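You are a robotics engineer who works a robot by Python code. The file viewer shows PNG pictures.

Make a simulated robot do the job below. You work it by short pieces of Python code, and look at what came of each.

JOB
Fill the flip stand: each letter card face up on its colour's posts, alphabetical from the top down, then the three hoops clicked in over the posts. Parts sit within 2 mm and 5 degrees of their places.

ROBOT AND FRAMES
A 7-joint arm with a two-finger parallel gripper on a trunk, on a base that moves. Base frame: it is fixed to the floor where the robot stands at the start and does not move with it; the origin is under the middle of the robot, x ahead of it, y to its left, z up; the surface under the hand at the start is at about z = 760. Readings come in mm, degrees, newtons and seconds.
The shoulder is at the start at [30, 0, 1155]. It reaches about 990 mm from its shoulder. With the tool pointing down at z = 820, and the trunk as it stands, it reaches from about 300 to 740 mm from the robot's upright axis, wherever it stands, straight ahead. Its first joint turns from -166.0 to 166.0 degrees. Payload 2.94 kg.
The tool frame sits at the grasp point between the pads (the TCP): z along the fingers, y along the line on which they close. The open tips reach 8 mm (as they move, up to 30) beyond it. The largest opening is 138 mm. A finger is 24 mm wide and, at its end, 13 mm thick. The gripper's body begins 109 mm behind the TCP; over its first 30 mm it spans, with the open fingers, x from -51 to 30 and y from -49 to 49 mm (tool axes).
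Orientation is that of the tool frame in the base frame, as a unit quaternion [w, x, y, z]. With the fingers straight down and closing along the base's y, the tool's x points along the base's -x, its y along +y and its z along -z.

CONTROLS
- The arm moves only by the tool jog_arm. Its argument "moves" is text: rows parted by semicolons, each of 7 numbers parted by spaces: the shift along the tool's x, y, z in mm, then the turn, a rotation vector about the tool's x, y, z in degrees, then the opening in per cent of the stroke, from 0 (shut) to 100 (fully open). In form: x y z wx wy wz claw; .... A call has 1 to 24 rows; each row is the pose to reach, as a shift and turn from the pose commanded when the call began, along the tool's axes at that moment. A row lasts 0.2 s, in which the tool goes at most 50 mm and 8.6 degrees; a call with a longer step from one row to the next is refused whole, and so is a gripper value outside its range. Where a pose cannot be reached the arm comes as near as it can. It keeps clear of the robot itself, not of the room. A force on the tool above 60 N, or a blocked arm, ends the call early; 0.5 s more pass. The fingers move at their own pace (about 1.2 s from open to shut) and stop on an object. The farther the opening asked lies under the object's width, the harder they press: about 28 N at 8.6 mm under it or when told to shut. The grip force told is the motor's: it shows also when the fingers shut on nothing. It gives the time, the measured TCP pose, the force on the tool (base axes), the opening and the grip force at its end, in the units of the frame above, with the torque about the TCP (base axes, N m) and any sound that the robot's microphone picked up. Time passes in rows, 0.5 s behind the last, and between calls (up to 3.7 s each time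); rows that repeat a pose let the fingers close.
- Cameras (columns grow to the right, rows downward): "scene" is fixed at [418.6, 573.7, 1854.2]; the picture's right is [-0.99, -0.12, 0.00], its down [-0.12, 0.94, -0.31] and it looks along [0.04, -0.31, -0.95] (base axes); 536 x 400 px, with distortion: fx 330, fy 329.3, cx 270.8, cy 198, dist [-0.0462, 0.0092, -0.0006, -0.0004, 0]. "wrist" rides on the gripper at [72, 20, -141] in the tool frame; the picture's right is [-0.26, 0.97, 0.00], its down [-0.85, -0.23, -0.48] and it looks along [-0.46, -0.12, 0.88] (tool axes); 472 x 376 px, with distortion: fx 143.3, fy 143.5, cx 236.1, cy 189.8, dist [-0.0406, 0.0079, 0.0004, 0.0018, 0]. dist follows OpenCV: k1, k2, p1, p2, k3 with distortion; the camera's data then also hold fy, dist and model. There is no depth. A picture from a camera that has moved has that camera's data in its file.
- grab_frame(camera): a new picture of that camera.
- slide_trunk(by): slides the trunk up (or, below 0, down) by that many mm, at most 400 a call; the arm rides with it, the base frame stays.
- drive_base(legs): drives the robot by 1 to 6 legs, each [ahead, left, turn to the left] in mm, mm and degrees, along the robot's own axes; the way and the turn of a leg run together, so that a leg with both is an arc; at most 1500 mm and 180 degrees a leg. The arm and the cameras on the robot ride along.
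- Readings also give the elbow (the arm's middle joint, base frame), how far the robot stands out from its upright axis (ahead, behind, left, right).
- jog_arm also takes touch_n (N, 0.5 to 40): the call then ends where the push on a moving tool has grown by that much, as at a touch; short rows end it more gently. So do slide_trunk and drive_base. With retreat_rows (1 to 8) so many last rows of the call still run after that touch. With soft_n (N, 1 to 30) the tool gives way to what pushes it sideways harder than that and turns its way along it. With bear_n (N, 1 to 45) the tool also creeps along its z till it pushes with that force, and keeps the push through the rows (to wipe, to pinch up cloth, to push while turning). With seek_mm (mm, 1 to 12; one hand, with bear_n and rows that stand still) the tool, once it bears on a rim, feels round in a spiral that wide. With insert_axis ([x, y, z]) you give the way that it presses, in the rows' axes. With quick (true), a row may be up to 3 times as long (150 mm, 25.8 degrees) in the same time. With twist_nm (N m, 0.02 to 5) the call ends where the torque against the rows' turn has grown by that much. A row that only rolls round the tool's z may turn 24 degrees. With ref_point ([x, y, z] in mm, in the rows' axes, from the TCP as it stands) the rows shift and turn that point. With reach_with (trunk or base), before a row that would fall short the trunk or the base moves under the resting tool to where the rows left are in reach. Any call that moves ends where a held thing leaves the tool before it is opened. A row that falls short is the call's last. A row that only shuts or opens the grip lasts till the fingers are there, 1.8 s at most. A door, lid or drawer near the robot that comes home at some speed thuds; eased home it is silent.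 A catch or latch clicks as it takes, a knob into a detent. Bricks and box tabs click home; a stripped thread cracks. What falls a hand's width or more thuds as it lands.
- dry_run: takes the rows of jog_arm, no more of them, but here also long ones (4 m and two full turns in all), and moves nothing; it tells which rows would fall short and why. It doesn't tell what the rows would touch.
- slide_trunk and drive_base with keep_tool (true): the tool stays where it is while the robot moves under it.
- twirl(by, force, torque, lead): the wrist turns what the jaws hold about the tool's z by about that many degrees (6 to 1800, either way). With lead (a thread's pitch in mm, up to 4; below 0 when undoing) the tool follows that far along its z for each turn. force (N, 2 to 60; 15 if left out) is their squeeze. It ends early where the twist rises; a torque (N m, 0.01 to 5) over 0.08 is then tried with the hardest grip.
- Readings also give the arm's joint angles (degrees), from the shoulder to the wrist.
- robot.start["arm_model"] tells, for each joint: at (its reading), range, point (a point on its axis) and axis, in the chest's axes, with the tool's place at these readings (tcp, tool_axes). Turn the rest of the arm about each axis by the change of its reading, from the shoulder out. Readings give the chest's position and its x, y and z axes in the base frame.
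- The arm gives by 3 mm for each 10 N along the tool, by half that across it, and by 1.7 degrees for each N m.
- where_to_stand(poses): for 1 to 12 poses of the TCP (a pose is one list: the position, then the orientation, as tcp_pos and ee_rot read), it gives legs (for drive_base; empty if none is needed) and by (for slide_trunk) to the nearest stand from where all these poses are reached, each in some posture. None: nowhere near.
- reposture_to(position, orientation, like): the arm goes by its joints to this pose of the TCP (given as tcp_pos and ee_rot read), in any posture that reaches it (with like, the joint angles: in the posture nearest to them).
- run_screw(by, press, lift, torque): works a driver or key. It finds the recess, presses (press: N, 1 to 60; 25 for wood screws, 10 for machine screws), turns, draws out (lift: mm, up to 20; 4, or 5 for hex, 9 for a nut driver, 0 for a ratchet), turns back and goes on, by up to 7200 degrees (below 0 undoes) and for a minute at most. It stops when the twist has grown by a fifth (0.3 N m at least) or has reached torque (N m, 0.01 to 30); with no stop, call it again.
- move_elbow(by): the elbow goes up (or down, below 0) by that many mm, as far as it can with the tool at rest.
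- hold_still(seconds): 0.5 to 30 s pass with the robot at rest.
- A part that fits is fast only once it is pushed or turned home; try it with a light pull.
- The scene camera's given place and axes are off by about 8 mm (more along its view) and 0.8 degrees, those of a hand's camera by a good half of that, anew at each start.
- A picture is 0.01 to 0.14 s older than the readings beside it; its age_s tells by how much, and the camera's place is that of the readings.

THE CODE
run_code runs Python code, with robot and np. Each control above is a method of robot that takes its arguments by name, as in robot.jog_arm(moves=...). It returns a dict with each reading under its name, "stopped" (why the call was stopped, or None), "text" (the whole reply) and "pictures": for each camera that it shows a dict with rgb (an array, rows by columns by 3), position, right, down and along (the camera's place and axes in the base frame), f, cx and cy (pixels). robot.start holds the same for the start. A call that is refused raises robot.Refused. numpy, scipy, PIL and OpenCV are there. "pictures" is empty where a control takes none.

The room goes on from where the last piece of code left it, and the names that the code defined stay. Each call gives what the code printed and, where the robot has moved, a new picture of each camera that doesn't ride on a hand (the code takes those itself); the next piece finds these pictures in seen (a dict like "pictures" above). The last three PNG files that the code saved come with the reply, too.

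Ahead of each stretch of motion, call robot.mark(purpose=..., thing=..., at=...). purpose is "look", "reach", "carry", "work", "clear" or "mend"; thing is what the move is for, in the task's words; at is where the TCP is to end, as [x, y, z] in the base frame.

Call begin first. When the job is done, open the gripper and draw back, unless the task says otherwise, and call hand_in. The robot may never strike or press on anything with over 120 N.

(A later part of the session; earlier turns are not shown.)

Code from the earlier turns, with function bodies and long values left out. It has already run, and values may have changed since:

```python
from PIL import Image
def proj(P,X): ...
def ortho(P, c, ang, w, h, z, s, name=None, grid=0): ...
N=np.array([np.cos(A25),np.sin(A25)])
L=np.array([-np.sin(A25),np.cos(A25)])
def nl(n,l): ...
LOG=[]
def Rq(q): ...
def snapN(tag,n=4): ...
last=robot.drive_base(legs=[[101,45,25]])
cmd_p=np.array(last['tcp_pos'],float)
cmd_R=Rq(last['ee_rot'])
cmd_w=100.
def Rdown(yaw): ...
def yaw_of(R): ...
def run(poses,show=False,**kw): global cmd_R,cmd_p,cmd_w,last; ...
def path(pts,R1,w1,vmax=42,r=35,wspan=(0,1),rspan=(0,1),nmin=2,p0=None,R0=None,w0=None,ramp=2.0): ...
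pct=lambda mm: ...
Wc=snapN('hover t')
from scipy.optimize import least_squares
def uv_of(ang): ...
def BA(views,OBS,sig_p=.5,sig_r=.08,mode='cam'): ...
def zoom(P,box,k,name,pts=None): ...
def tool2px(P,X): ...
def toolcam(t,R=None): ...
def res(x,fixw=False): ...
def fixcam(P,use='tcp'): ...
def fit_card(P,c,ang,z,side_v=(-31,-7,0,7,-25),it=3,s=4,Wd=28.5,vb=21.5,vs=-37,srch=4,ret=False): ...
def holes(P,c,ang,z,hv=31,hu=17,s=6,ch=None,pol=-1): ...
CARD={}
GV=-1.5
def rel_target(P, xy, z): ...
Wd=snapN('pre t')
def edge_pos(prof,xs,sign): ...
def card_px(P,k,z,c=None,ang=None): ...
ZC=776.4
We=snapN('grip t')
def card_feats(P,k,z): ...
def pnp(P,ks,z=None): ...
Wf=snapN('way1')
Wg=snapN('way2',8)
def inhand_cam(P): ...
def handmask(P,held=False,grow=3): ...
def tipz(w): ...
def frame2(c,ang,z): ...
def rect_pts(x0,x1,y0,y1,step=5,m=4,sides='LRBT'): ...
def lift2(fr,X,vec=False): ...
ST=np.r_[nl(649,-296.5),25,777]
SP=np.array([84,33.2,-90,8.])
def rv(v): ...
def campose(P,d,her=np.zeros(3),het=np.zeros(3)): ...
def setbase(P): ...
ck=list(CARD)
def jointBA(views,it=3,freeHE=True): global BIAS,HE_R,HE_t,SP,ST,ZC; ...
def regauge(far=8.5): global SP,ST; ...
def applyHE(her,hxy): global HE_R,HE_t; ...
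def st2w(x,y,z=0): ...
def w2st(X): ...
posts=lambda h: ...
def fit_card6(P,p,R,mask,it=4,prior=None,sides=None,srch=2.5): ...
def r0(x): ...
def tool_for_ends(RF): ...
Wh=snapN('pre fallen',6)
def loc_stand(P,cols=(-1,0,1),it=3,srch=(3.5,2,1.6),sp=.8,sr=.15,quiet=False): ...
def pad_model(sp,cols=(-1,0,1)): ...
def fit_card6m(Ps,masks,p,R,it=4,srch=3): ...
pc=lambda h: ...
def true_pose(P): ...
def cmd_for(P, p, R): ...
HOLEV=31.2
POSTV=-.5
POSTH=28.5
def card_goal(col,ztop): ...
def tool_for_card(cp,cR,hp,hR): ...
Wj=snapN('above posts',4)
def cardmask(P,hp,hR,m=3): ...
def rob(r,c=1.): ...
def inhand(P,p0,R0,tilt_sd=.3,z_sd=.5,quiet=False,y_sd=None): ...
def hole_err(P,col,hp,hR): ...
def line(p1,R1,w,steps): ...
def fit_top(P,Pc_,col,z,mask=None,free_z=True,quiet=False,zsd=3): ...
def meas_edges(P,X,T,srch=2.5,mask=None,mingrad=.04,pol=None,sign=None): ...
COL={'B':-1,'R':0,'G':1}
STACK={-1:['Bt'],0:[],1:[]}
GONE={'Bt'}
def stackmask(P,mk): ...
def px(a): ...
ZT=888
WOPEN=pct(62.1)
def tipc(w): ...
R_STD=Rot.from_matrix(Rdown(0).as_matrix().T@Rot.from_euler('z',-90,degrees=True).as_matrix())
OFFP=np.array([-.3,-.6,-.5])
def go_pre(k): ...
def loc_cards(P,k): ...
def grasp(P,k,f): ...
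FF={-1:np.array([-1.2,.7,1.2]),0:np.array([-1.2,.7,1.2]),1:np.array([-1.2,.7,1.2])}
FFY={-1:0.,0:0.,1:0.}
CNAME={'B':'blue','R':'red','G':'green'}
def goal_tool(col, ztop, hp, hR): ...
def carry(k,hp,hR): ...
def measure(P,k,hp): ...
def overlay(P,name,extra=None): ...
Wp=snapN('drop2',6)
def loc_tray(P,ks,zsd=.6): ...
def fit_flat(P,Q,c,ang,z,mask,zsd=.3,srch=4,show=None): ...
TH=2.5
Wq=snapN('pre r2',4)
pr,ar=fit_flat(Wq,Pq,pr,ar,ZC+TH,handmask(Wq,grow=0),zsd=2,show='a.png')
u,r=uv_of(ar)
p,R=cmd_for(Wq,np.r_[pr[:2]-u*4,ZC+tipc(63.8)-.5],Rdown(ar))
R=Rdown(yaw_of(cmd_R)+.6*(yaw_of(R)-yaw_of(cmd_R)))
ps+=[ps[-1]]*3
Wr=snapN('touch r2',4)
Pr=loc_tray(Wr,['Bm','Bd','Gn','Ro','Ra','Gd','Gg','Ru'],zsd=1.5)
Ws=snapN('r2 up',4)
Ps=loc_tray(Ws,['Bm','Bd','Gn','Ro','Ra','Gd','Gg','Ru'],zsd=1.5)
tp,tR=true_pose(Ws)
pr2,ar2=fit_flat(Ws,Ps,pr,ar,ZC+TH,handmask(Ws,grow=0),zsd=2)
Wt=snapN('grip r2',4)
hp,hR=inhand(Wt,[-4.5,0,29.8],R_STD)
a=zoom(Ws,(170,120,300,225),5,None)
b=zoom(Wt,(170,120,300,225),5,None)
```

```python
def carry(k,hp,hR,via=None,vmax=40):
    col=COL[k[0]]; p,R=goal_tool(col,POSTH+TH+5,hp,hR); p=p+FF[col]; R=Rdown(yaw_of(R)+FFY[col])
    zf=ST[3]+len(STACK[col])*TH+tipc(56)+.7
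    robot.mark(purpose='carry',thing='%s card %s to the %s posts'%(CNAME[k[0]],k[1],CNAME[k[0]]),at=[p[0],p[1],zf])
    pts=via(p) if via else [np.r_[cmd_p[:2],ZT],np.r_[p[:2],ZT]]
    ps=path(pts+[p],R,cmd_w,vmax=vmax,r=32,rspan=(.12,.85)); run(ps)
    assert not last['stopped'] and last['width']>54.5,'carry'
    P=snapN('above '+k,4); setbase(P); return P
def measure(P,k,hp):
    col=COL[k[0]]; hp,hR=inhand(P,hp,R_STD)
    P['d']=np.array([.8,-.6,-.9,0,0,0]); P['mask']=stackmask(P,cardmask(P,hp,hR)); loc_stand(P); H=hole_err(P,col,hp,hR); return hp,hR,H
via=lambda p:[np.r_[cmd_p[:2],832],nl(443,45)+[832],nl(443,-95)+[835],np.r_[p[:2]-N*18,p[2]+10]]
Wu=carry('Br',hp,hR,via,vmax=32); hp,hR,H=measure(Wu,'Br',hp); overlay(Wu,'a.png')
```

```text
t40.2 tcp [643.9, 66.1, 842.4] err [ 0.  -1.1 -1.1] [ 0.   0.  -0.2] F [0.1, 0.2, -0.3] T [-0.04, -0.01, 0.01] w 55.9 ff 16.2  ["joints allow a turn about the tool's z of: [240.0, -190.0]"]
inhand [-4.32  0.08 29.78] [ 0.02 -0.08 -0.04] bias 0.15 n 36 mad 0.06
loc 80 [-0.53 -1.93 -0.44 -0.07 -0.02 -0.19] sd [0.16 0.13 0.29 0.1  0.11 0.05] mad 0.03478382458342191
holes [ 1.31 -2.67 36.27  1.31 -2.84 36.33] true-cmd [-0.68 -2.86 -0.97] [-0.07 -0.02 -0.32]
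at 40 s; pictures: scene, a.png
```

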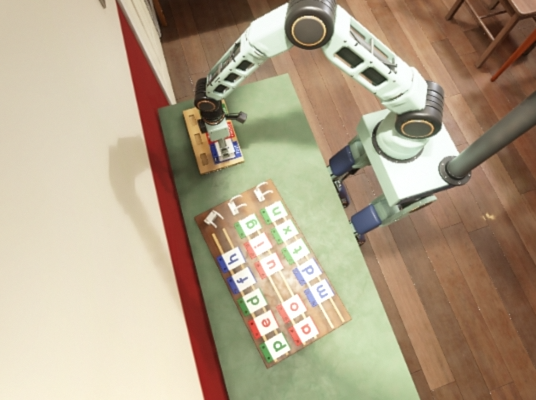

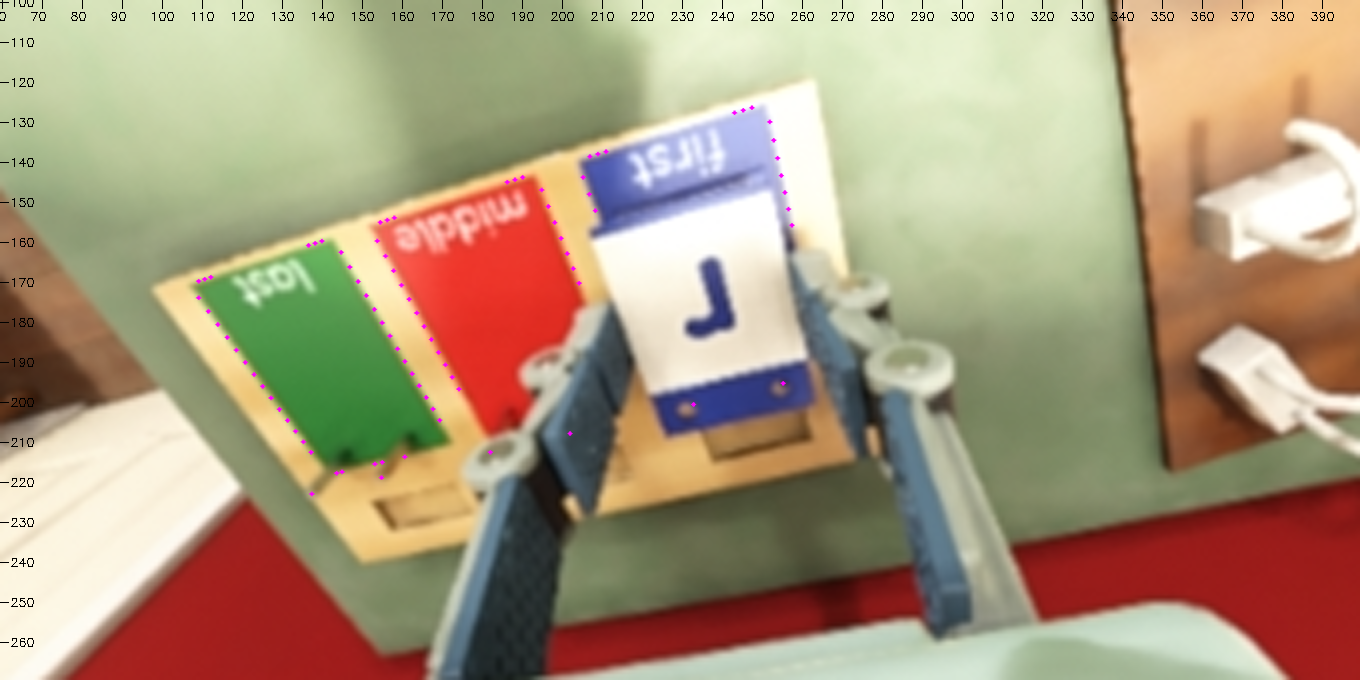

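```python
def correct(P,k,hp,hR,ztop,gain):
    col=COL[k[0]]; p,R=cmd_for(P,*goal_tool(col,ztop,hp,hR))
    assert np.linalg.norm(p[:2]-cmd_p[:2])<6
    p[:2]=cmd_p[:2]+gain*(p[:2]-cmd_p[:2]); dy=yaw_of(R)-yaw_of(cmd_R)
    return p,Rdown(yaw_of(cmd_R)+gain*dy)
p,R=correct(Wu,'Br',hp,hR,POSTH+TH+1.5,.85)
run(path([p],R,cmd_w,nmin=2))
Wv=snapN('at Br',4); setbase(Wv); hp,hR,H=measure(Wv,'Br',hp)
```

```text
t40.9 tcp [646.3, 68.2, 837.6] err [ 0.7 -0.8 -2.1] [-0.1 -0.   0. ] F [-0.6, -0.2, -0.6] T [0.0, -0.02, -0.01] w 55.9 ff 16.4  ["joints allow a turn about the tool's z of: [240.0, -190.0]"]
inhand [-4.34  0.09 29.74] [ 0.04 -0.04  0.05] bias 0.14 n 36 mad 0.05
loc 82 [-0.36 -0.98 -0.85 -0.04 -0.04 -0.12] sd [0.15 0.12 0.3  0.09 0.11 0.05] mad 0.04882006639357961
holes [-0.6   0.49 31.55 -0.6   0.55 31.66] true-cmd [-0.17 -1.78 -1.88] [-0.13 -0.06 -0.09]
at 41 s; pictures: scene
```

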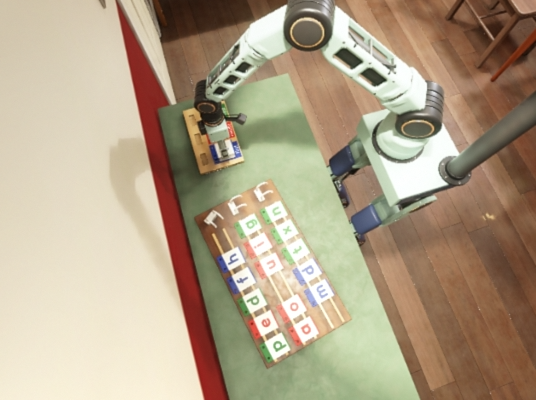

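```python
def lower(P,k,hp,hR,gain=.4,gap=.9):
    col=COL[k[0]]; ztop=len(STACK[col])*TH+gap+tipc(56)-hp[2]
    p,R=correct(P,k,hp,hR,ztop,gain); D=cmd_p[2]-p[2]
    steps=[2,3.5]+[5]*max(0,int(np.ceil((D-5.5-4.5)/5)))+[3,1.5]
    ps=line(p,R,cmd_w,steps); run(ps,touch_n=7); return ps
lower(Wv,'Br',hp,hR)
Ww=snapN('down Br',4); setbase(Ww); hp2,hR2,H=measure(Ww,'Br',hp); overlay(Ww,'a.png')
```

```text
t42.8 tcp [646.1, 67.2, 812.8] err [ 0.6 -1.5 -0.9] [ 0.1 -0.3 -0. ] F [2.8, 0.0, 1.2] T [0.02, -0.1, -0.02] w 55.9 ff 16.7  ["joints allow a turn about the tool's z of: [240.0, -190.0]"]
inhand [-4.23 -0.03 29.67] [ 0.01 -0.03 -0.05] bias 0.18 n 33 mad 0.08
loc 84 [-0.96 -0.75 -0.49 -0.01 -0.12 -0.03] sd [0.11 0.09 0.25 0.08 0.1  0.04] mad 0.04037648978748276
holes [-0.47 -0.3   6.88 -0.47 -0.19  6.96] true-cmd [-0.82 -1.89 -0.96] [ 0.05 -0.39 -0.06]
at 43 s; pictures: scene, a.png
```

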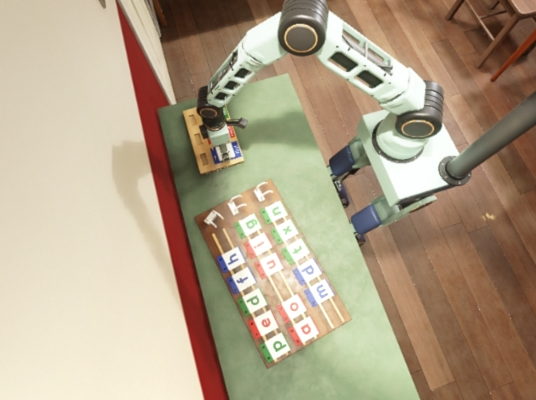

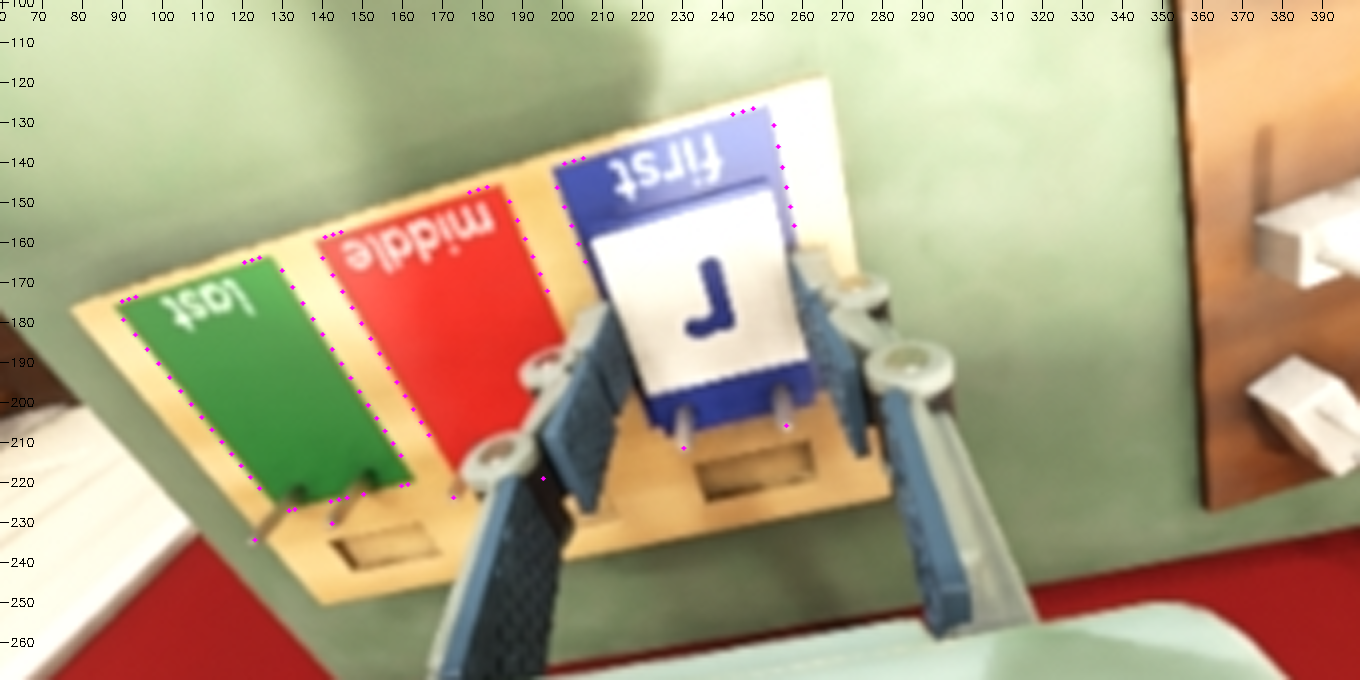

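```python
def release(k,show=None):
    col=COL[k[0]]
    robot.mark(purpose='clear',thing='%s card %s'%(CNAME[k[0]],k[1]),at=[cmd_p[0],cmd_p[1],cmd_p[2]+45])
    run([(cmd_p.copy(),cmd_R,WOPEN)]); STACK[col].append(k)
    P=snapN('released '+k,4); setbase(P); P['d']=LOG[-2]['d'].copy(); P['mask']=stackmask(P,handmask(P)); Q=loc_stand(P,quiet=True)
    e,da=fit_top(P,Q,col,len(STACK[col])*TH,zsd=.3); e2,_=fit_top(P,Q,col,len(STACK[col])*TH,zsd=5,quiet=True); print('free z',e2[2],'expected',len(STACK[col])*TH)
    if show: zoom(P,(185,125,295,230),9,show)
    return P,e,da
Wx,e,da=release('Br','a.png')
# hole and post sizes
f=CARD['Bd']; Q=campose(We,We['d']); a=ortho(Q,f['c']+uv_of(f['ang'])[0]*31,f['ang'],60,24,ZC,20,None,5)
Q=campose(Wj,Wj['d']); b=ortho(Q,st2w(0,0),ST[2],60,24,ST[3]+26,20,None,5); Q=campose(Wh,Wh['d']); c=ortho(Q,st2w(0,0),ST[2],60,24,ST[3]+14,20,None,5)
Image.fromarray(np.vstack([a,b,c])).save('b.png')
```

```text
t43.5 tcp [644.9, 68.0, 812.3] err [-0.6 -0.7 -1.4] [-0.1  0.2 -0. ] F [0.5, -1.0, 1.0] T [-0.01, 0.02, -0.02] w 61.9 ff 0.0  ['mean force: [0.93, 0.03, 0.44]', "joints allow a turn about the tool's z of: [240.0, -190.0]"]
top card -1 [-0.43 -0.4   5.22] dang 0.34 n 36 bias 0.24 mad 0.09
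free z 7.113481139179612 expected 5.0
at 44 s; pictures: scene, a.png, b.png
```

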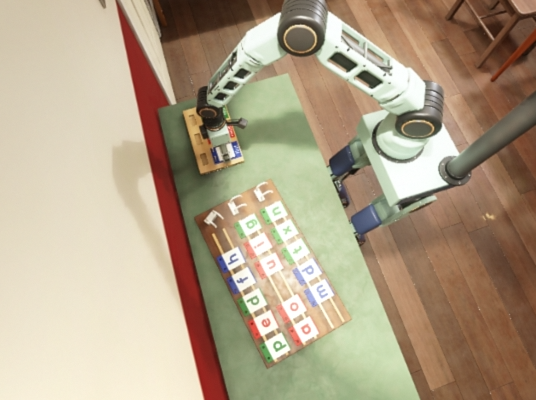

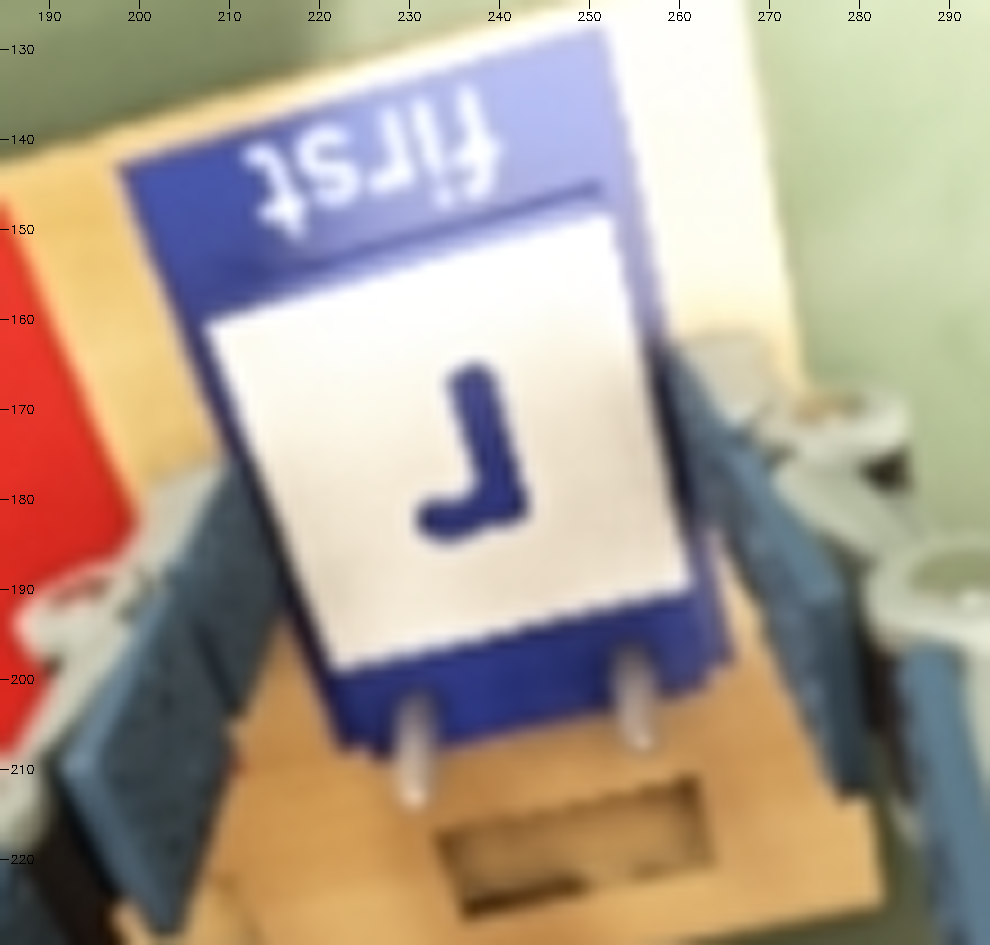

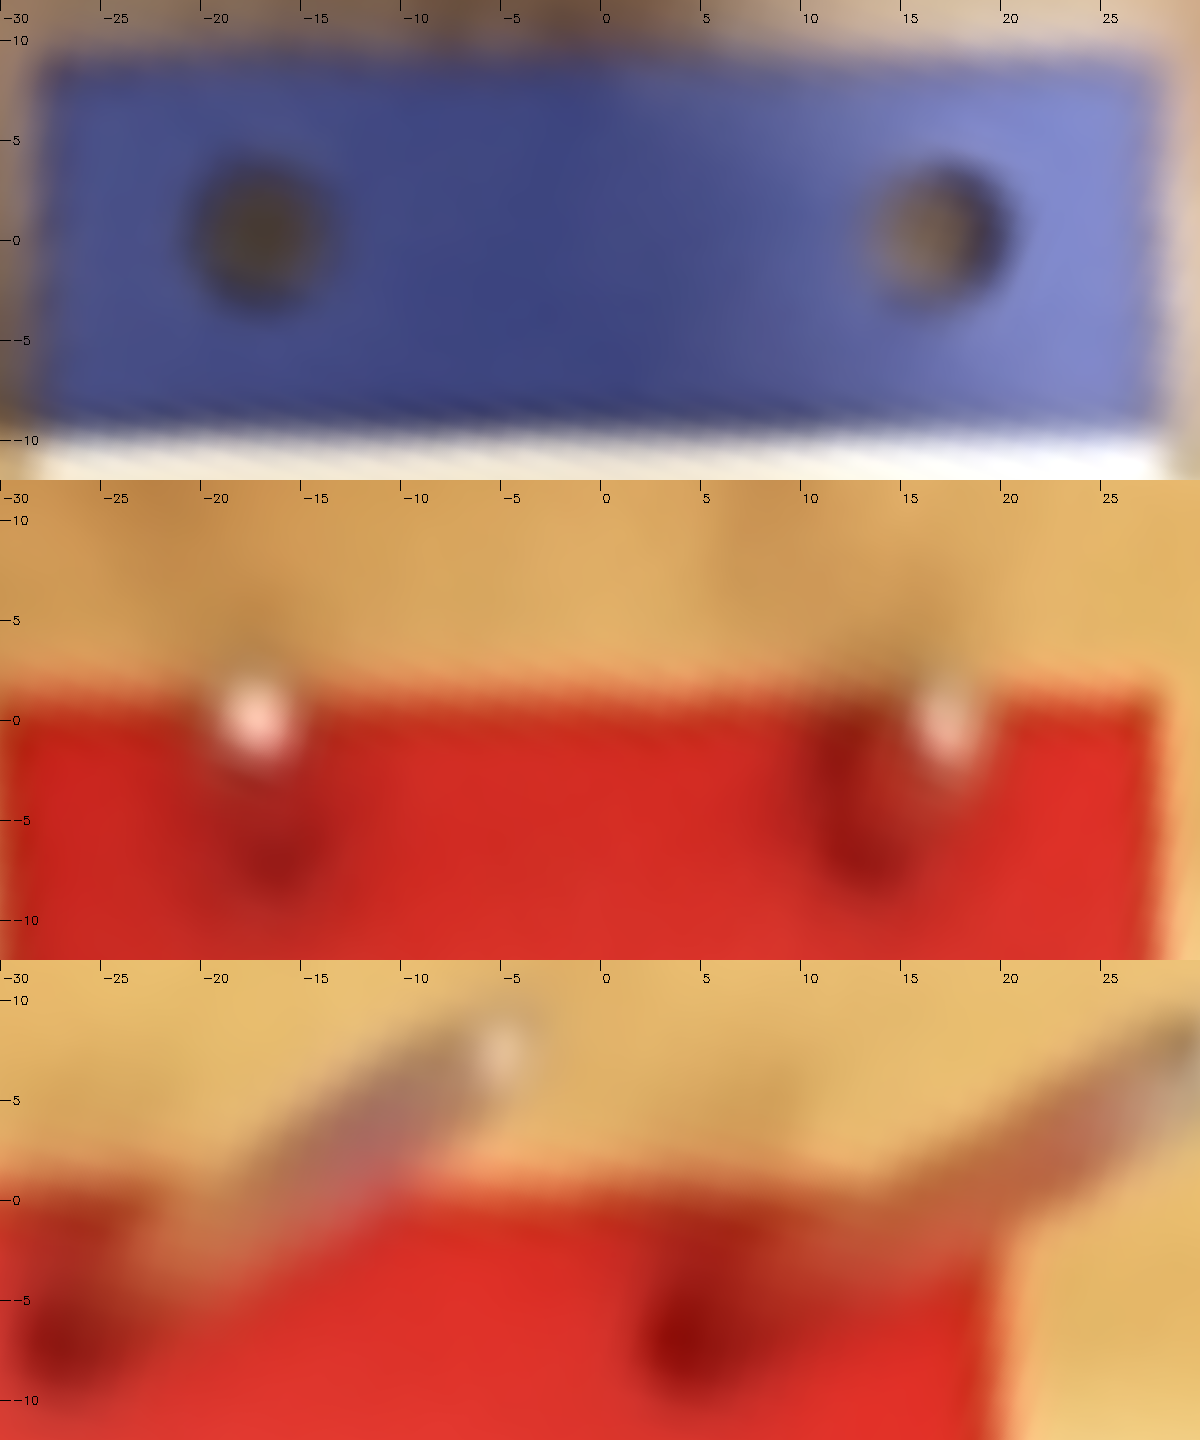

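```python
ims=[]
for P in (Ww,Wx):
    Q=campose(P,P['d']); print(P['tag'],w2st(true_pose(P)[0]),P['d'])
    ims.append(ortho(Q,st2w(-SP[0],-35),ST[2],80,120,ST[3]+5,8,None,10))
    f=fit_card(Q,st2w(-SP[0],POSTV-HOLEV)[:2],ST[2],ST[3]+5,side_v=(-33,-29,-25,-20,-16,15,18)); print(w2st(np.r_[f['c'],0])[:2]+[SP[0],31.7],f)
Image.fromarray(np.hstack(ims)).save('a.png')
```

```text
down Br [-84.03 -36.36  36.34] [-0.96 -0.75 -0.49 -0.01 -0.12 -0.03]
[-0.41  0.13] {'c': array([649.06,  68.78]), 'ang': np.float64(25.299106620045148), 'w': np.float64(57.77772100761045), 'l': np.float64(60.44960798592533), 'mad': 0.07935063712023016}
released Br [-84.17 -37.22  35.12] [-1.2  -1.39 -1.45 -0.03 -0.   -0.07]
[-0.36 -0.21] {'c': array([648.78,  68.6 ]), 'ang': np.float64(25.298550484792095), 'w': np.float64(57.038809594966615), 'l': np.float64(58.94503267085907), 'mad': 0.10513784418144745}
at 44 s; pictures: a.png
```

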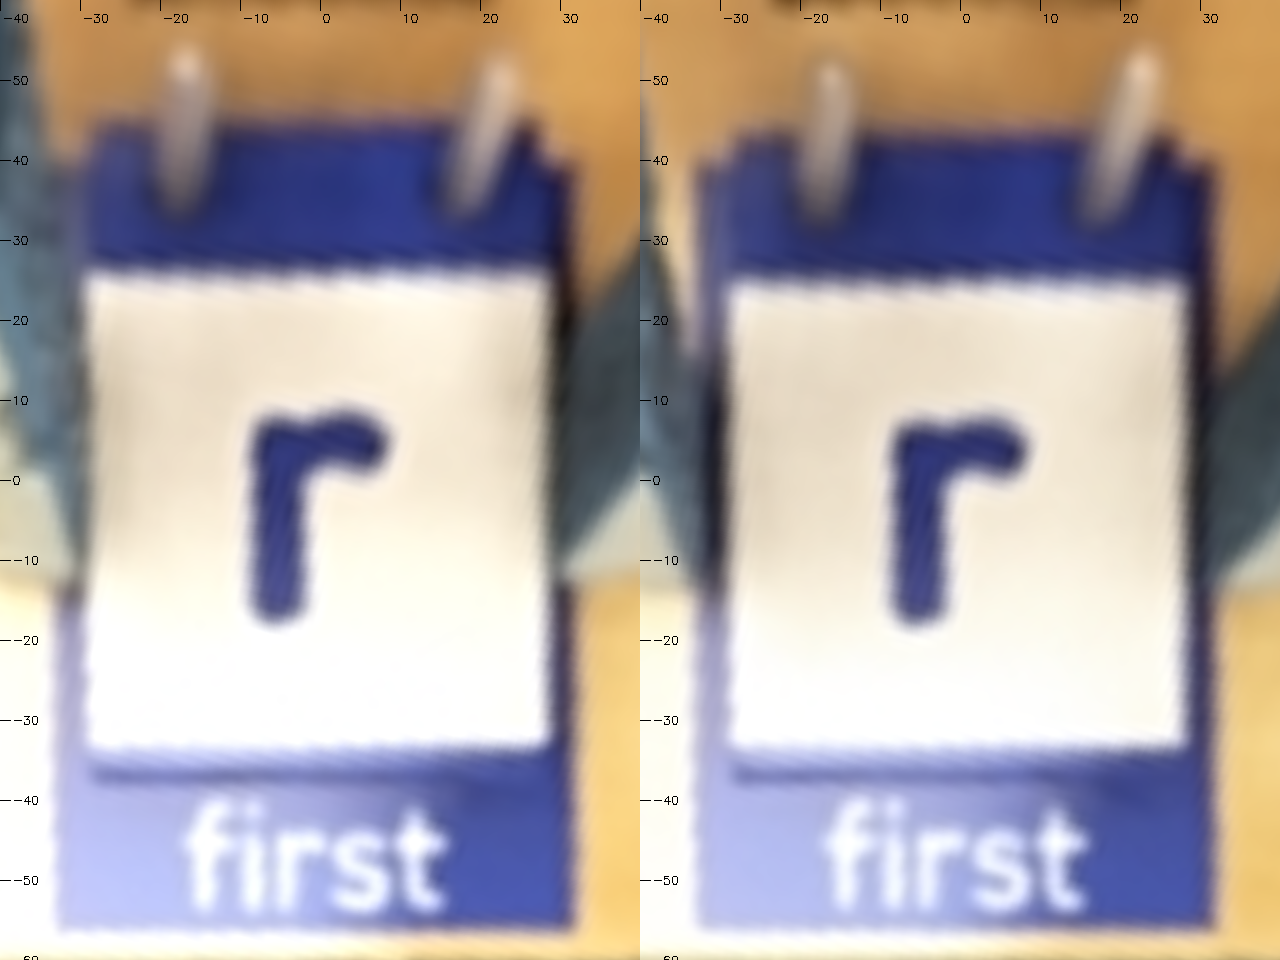

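```python
DEPTH=4.0; WGRIP=pct(50); ZT=872; HOLEV=30.9
# bookkeeping: put the commanded pose back near the true one
cmd_p=cmd_p+np.array([-.8,-1.6,-.3])
FF={c:np.array([.4,.9,1.0]) for c in(-1,0,1)}; FFY={c:.2 for c in(-1,0,1)}
def go_pre(k,zt=None):
    zt=ZT if zt is None else zt
    f=CARD[k]; u,r=uv_of(f['ang']); g=np.r_[f['c']+u*GV,ZC+tipc(56)-DEPTH]
    robot.mark(purpose='reach',thing=CNAME[k[0]]+' card '+k[1],at=list(g))
    t=g+[0,0,15]+OFFP
    ps=path([np.r_[cmd_p[:2],zt+6],np.r_[t[:2],zt-6],t],Rdown(f['ang']),WOPEN,vmax=46,r=36,rspan=(.12,.88),wspan=(.15,.5))
    run(ps); assert not last['stopped']
    P=snapN('pre '+k,3); setbase(P); P['mask']=handmask(P); return P
def grasp(P,k,f):
    u,r=uv_of(f['ang']); p,R=cmd_for(P,np.r_[f['c']+u*GV,ZC+tipc(56)-DEPTH],Rdown(f['ang']))
    assert np.linalg.norm(p[:2]-cmd_p[:2])<4.5,(p,cmd_p)
    p[:2]=cmd_p[:2]+.75*(p[:2]-cmd_p[:2]); R=Rdown(yaw_of(cmd_R)+.6*(yaw_of(R)-yaw_of(cmd_R)))
    ps=line(p,R,cmd_w,[4.5,7,3.5]); ps+=[ps[-1],(p,R,WGRIP)]
    run(ps)
    assert not last['stopped'] and 54.5<last['width']<57.5 and abs(last['wrist_force'][2])<9,'grasp'
    G=snapN('grip '+k,3); setbase(G); GONE.add(k)
    # card height in the hand, from the neighbours
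    G['mask']=handmask(G); G['d']=P['d'].copy(); ks=near_cards(G)
    z=tipc(56)-DEPTH
    if len(ks)>=2:
        loc_tray(G,ks,zsd=1.); z=.7*(true_pose(G)[0][2]-ZC)+.3*z
    hp,hR=inhand(G,[-1.5,0,z],R_STD,z_sd=.3); return hp,hR
def near_cards(P,d=260): return [j for j in ck if j not in GONE and np.linalg.norm(CARD[j]['c']-P['cmd'][0][:2])<d]
def via_front(p):
    n0,l0=cmd_p[:2]@N,cmd_p[:2]@L
    return [np.r_[cmd_p[:2],834],nl(min(445,n0+25),45)+[834],nl(445,-95)+[840],np.r_[p[:2],p[2]+26]]
Wy=go_pre('Bm'); f=loc_cards(Wy,'Bm')
hp,hR=grasp(Wy,'Bm',f)
Wz=carry('Bm',hp,hR,via_front,vmax=36); hp,hR,H=measure(Wz,'Bm',hp); overlay(Wz,'a.png')
```

```text
t47.4 tcp [273.2, 505.2, 815.0] err [ 1.  -1.5 -3.1] [ 0.  -0.1 -0. ] F [0.0, -0.7, -0.1] T [0.02, 0.03, -0.03] w 61.9 ff 0.1  ["joints allow a turn about the tool's z of: [190.0, -260.0]"]
cards 4 d [-0.32  0.22 -0.02  0.16  0.1  -0.05] true-cmd [ 0.03 -0.92 -1.54] card vs map [0.29 0.13] -0.29 w57.3 mad0.07
t49.1 tcp [272.7, 508.2, 802.2] err [ 0.1  0.3 -2.9] [0.  0.  0.1] F [-0.2, -0.1, 0.6] T [-0.01, 0.02, 0.0] w 55.8 ff 16.6  ['mean force: [-0.04, -0.2, 0.07]', "joints allow a turn about the tool's z of: [190.0, -260.0]"]
tray loc 5 [ 0.4   1.39  0.08  0.06 -0.05 -0.05  0.65]
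inhand [-0.67  0.17 28.13] [0.02 0.17 0.16] bias 0.19 n 34 mad 0.09
t53.8 tcp [652.5, 69.9, 841.5] err [ 3.2  1.  -0.2] [-0.1 -0.1  0.2] F [-0.5, -1.1, -0.8] T [0.02, 0.04, 0.01] w 55.8 ff 15.8  ["joints allow a turn about the tool's z of: [240.0, -190.0]"]
inhand [-0.56  0.18 28.01] [0.05 0.06 0.01] bias 0.22 n 36 mad 0.08
loc 87 [ 1.21  0.71 -0.4  -0.09 -0.05 -0.  ] sd [0.15 0.12 0.31 0.09 0.11 0.04] mad 0.044479255190950084
holes [-0.38  3.29 36.66 -0.38  3.57 36.81] true-cmd [ 2.68  0.78 -0.49] [-0.16 -0.16  0.13]
at 54 s; pictures: scene, a.png
```

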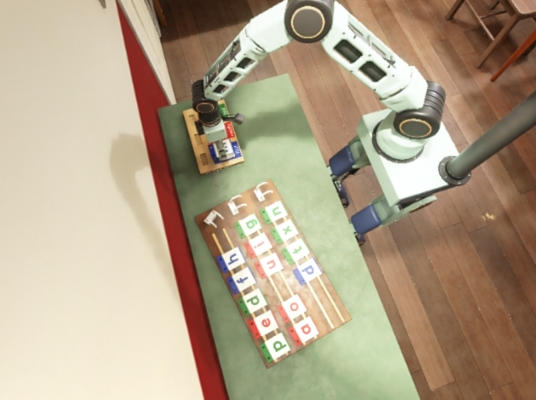

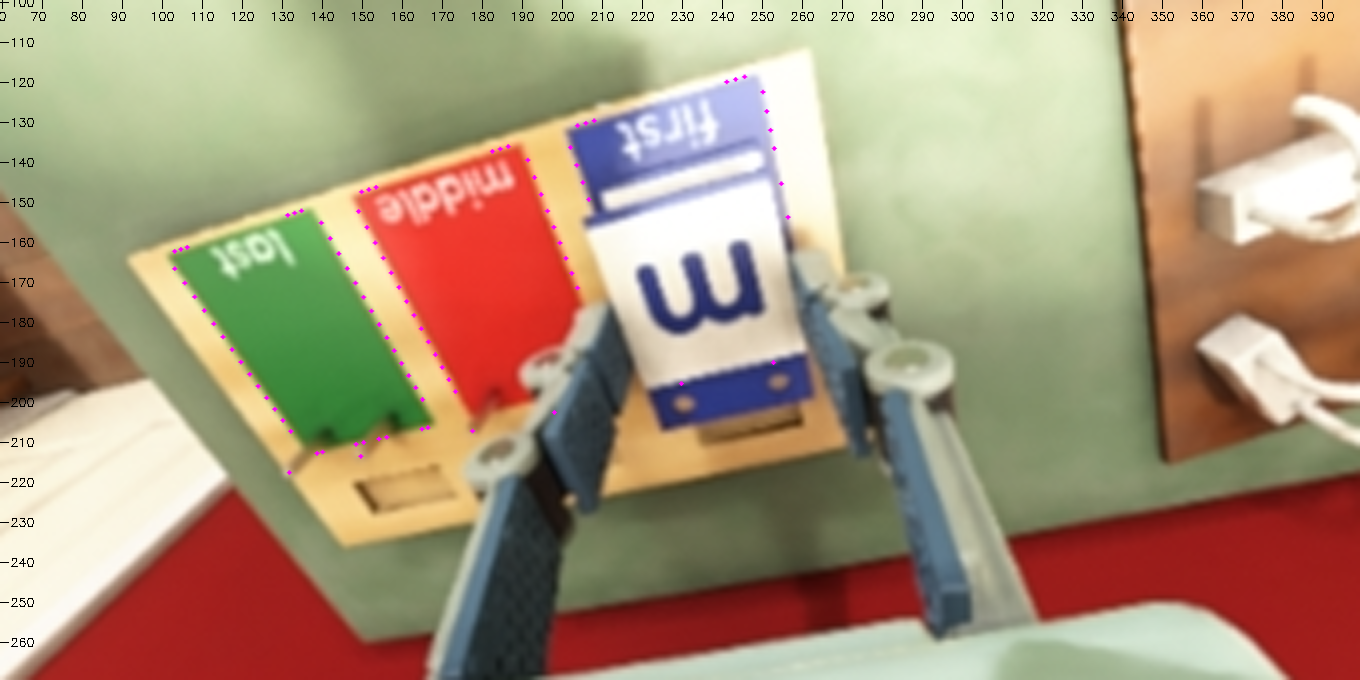

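```python
def place(P,k,hp,hR,H,show='a.png'):
    e=np.abs(H[:,:2]).max()
    if e>1.3:
        p,R=correct(P,k,hp,hR,POSTH+TH+1.5,.85); run(path([p],R,cmd_w,nmin=2))
        P=snapN('at '+k,4); setbase(P); hp,hR,H=measure(P,k,hp); assert np.abs(H[:,:2]).max()<2.0,'off'
    lower(P,k,hp,hR,gain=.6)
    D=snapN('down '+k,3); setbase(D); hp2,hR2,H=measure(D,k,hp)
    col=COL[k[0]]; zexp=len(STACK[col])*TH+.9+tipc(56)-hp[2]
    assert H[:,2].mean()<zexp+3 and np.abs(hp2-hp).max()<1.2 and np.abs(H[:,:2]).max()<1.6,'not down'
    return release(k,show)
place(Wz,'Bm',hp,hR,H);
```

```text
t54.6 tcp [647.6, 70.0, 836.0] err [ 0.9  2.4 -1.5] [-0.1 -0.1  0.2] F [-0.4, 0.8, 0.2] T [-0.03, 0.01, 0.01] w 55.8 ff 16.2  ["joints allow a turn about the tool's z of: [240.0, -190.0]"]
inhand [-0.21  0.24 27.86] [-0.   -0.19  0.  ] bias 0.28 n 36 mad 0.09
loc 82 [ 0.23 -0.38 -0.18 -0.08 -0.06 -0.12] sd [0.15 0.12 0.34 0.09 0.11 0.04] mad 0.04241673736007784
holes [-0.6  -1.9  32.34 -0.6  -1.9  32.46] true-cmd [ 0.51  0.45 -0.92] [-0.15 -0.17  0.04]
t56.3 tcp [649.2, 69.1, 815.3] err [1.2 1.4 0.1] [-0.  -0.5  0.2] F [2.6, 1.9, 1.4] T [0.03, -0.11, 0.0] w 55.8 ff 16.2  ["joints allow a turn about the tool's z of: [240.0, -190.0]"]
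inhand [-0.55  0.08 27.84] [ 0.03 -0.06  0.08] bias 0.12 n 35 mad 0.09
loc 82 [ 0.18 -0.39 -0.3  -0.05 -0.1  -0.03] sd [0.11 0.09 0.25 0.08 0.1  0.04] mad 0.04518246437952442
holes [ 0.52 -0.35 10.83  0.52 -0.35 11.  ] true-cmd [ 0.64 -0.07 -0.26] [-0.06 -0.48  0.13]
t57.1 tcp [648.3, 68.3, 814.1] err [ 0.3  0.6 -1.1] [-0.1 -0.   0.2] F [-0.1, 0.3, -0.5] T [0.02, 0.02, -0.02] w 62.1 ff 0.0  ['mean force: [0.72, 0.65, 0.27]', "joints allow a turn about the tool's z of: [240.0, -190.0]"]
top card -1 [0.27 0.37 7.76] dang 0.37 n 36 bias 0.28 mad 0.12
free z 10.639864700646626 expected 7.5
at 57 s; pictures: scene, a.png
```

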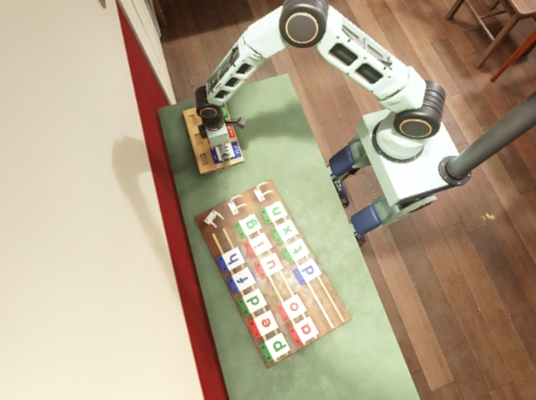

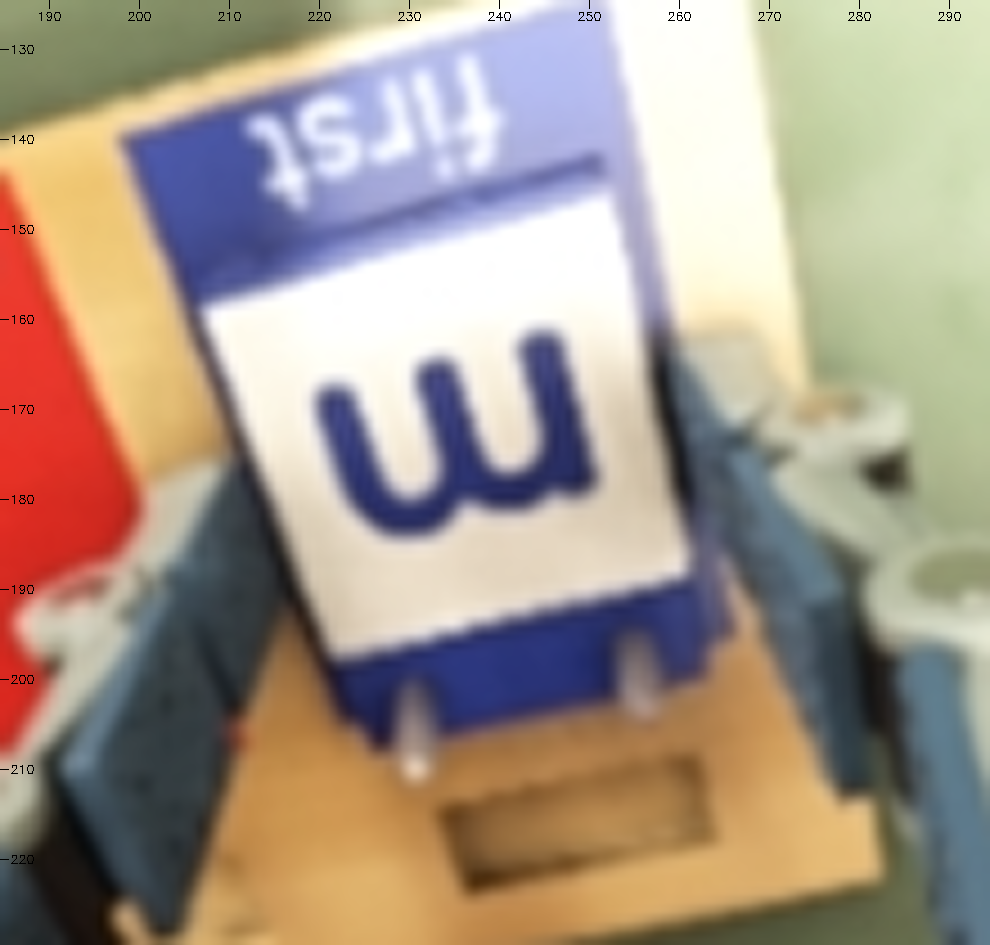

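```python
def fullzoom(P,c,half,k):
    Q=campose(P,P['d']); m=proj(Q,c).astype(int); x0=int(np.clip(m[0]-half,0,472-2*half)); y0=int(np.clip(m[1]-half,0,376-2*half))
    return zoom(P,(x0,y0,x0+2*half,y0+2*half),k,None)
H1=np.r_[nl(535,-24),795]; H2=np.r_[nl(633,-8),795]
vs=[Wf,Wg,Wc,Wd,Wu,Wp]
for nm,Hc in(('a.png',H1),('b.png',H2)):
    ims=[fullzoom(P,Hc,40,6) for P in vs]
    Image.fromarray(np.vstack([np.hstack(ims[:3]),np.hstack(ims[3:])])).save(nm)
```

```text
at 57 s; pictures: a.png, b.png
```

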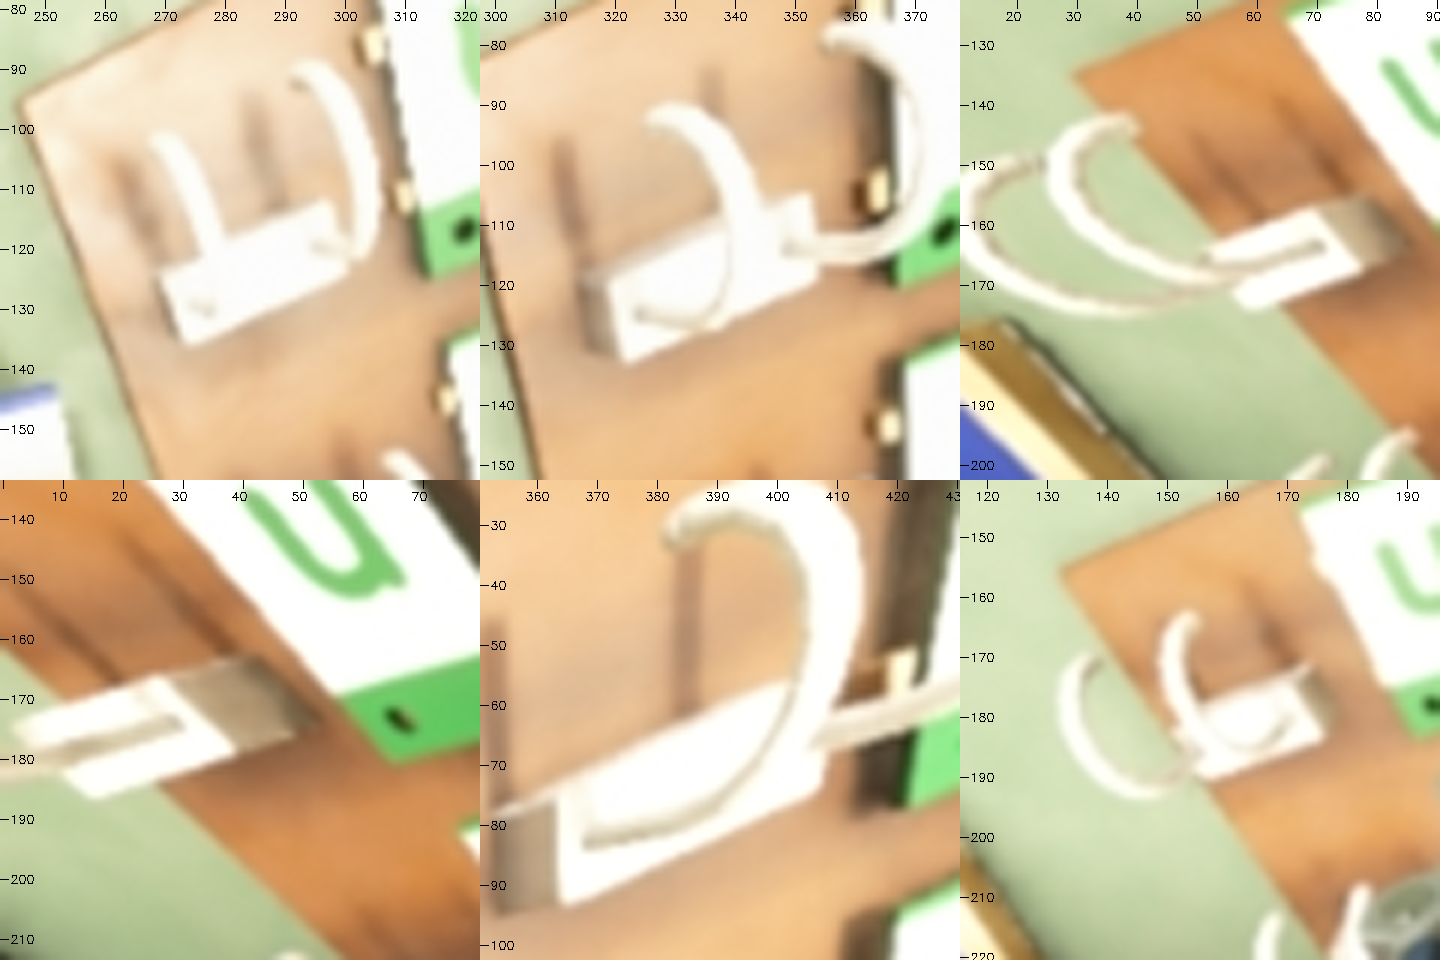

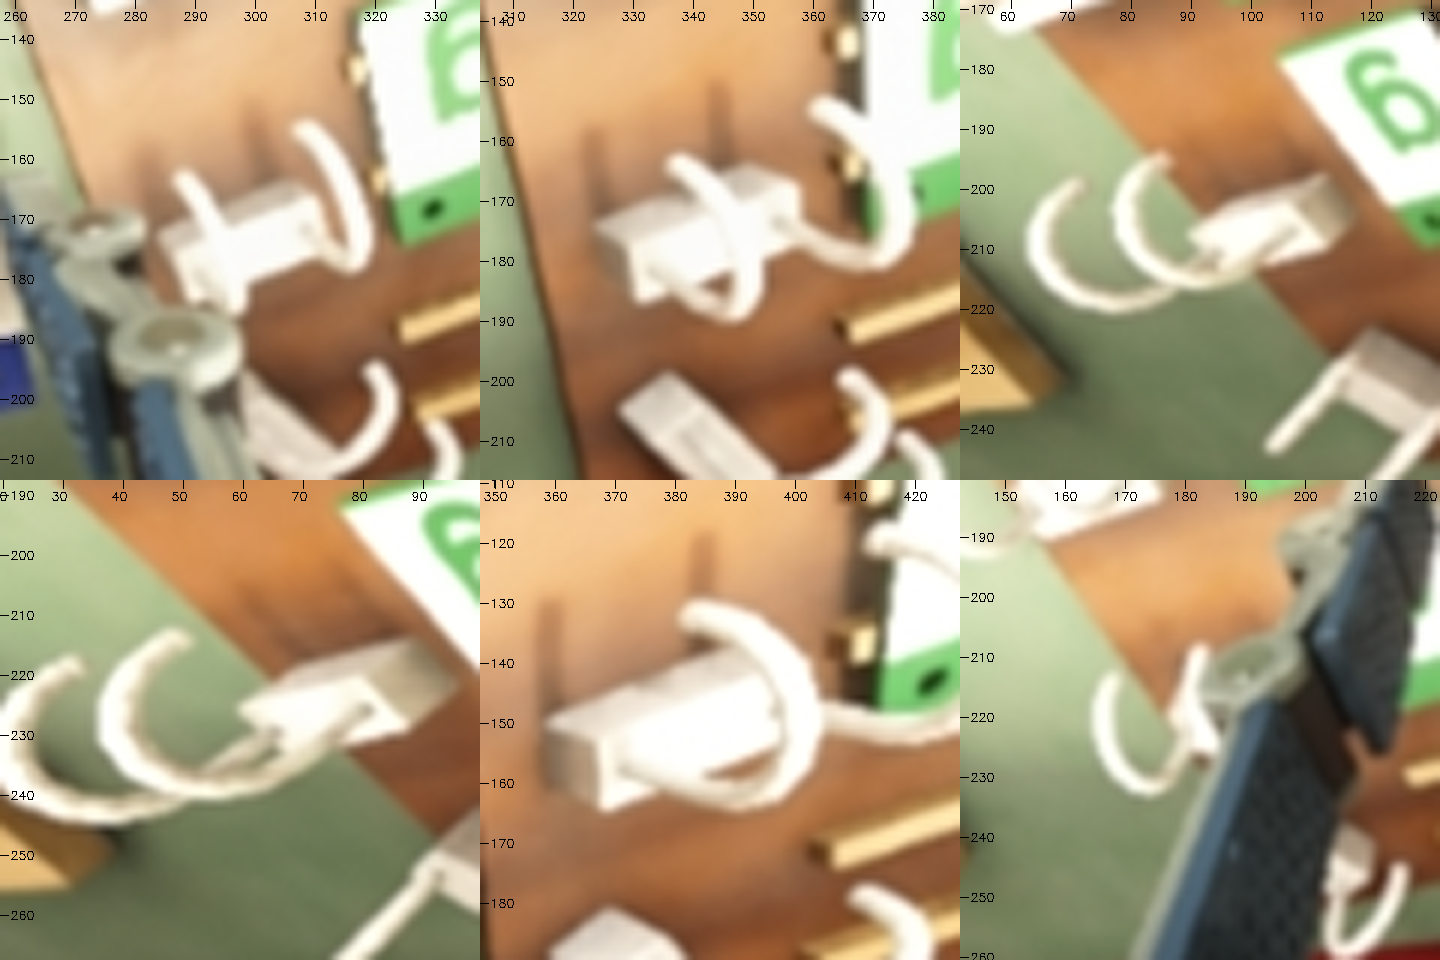

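```python
def hoop_pts(hd):
    w,d,h,hs,span=hd
    c={}
    for sx,a in((1,'R'),(-1,'L')):
        for sy,b in((-1,'F'),(1,'B')):
            c['t'+a+b]=[sx*w/2,sy*d/2,h]; c['b'+a+b]=[sx*w/2,sy*d/2,0]
        c['tip'+a]=[sx*17,-span,hs]; c['root'+a]=[sx*17,0,h]
    return c
def arch(hd,sx,n=40):
    w,d,h,hs,span=hd; t=np.linspace(0,np.pi,n); r=span/2
    return np.r_[np.c_[np.full(12,sx*17.),np.zeros(12),np.linspace(h,hs,12)],np.c_[np.full(n,sx*17.),-r+r*np.cos(t),hs+r*np.sin(t)]]
def hw(pose,X):
    fr=frame2(pose,pose[2],pose[3]); X=np.asarray(X,float).reshape(-1,3); return lift2(fr,X)+X[:,2:]*np.array([0,0,1.])
ho=[(Wg,'tRF',(318.8,119.7)),(Wg,'tRB',(321.7,132.8)),(Wg,'tLF',(352.5,104.7)),(Wg,'tLB',(354.2,119.7)),(Wg,'bRF',(313.8,117.5)),(Wg,'bRB',(315.8,130.3)),(Wg,'tipR',(326.7,92.8)),(Wg,'tipL',(356.2,78.8)),
(Wc,'tLF',(70.5,157)),(Wc,'tLB',(77.5,166.8)),(Wc,'tRF',(51.7,164.2)),(Wc,'tRB',(58.8,174.2)),(Wc,'bLF',(79.2,155.2)),(Wc,'bLB',(85.8,164.5)),(Wc,'tipL',(38.8,143.5)),
(Wd,'tLF',(26.7,166.5)),(Wd,'tLB',(38.7,178.8)),(Wd,'bLF',(41.2,162.7)),(Wd,'bLB',(52.8,174.3)),(Wd,'tRB',(15.3,186.5))]
def rs(x):
    c=hoop_pts(x[4:]); return np.concatenate([proj(campose(P,P['d']),hw(x[:4],c[k]))[0]-uv for P,k,uv in ho])
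s=least_squares(rs,np.r_[nl(545,-20),35,762,45,19,22,40,39],loss='soft_l1',f_scale=.5); print(s.x,s.fun)
HOOP={1:s.x[:4].copy()}; HD=s.x[4:].copy()
def hoop_draw(pose,hd): 
    c=hoop_pts(hd); return hw(pose,np.r_[np.array(list(c.values())),arch(hd,1)[::3],arch(hd,-1)[::3]])
def fullzoom(P,c,half,k,X=None):
    Q=campose(P,P['d']); m=proj(Q,c).astype(int); x0=int(np.clip(m[0]-half,0,472-2*half)); y0=int(np.clip(m[1]-half,0,376-2*half))
    return zoom(P,(x0,y0,x0+2*half,y0+2*half),k,None,None if X is None else proj(Q,X))
ims=[fullzoom(P,H1,40,6,hoop_draw(HOOP[1],HD)) for P in vs]
Image.fromarray(np.vstack([np.hstack(ims[:3]),np.hstack(ims[3:])])).save('a.png')
H3=np.r_[nl(708,15),795]
ims=[fullzoom(P,H3,40,6) for P in [Wg,Wc,Wd,Wu,Ww,Wz]]
Image.fromarray(np.vstack([np.hstack(ims[:3]),np.hstack(ims[3:])])).save('b.png')
```

```text
[501.   212.27  34.93 766.52  45.52  19.17  16.81  34.93  40.24] [ 0.4  -0.04 -0.12 -0.01  0.02  0.09 -0.54 -0.76 -0.32  1.69  0.11  1.16  0.32 -0.08  0.16  0.1  -1.13  0.34  0.08  0.45 -1.26  0.39  0.35 -0.21 -0.71 -0.38
  0.15 -0.23  0.25 -0.4  -0.06 -0.12  0.39 -0.04  0.48 -0.02 -0.37  0.04  0.02 -0.4 ]
at 57 s; pictures: a.png, b.png
```

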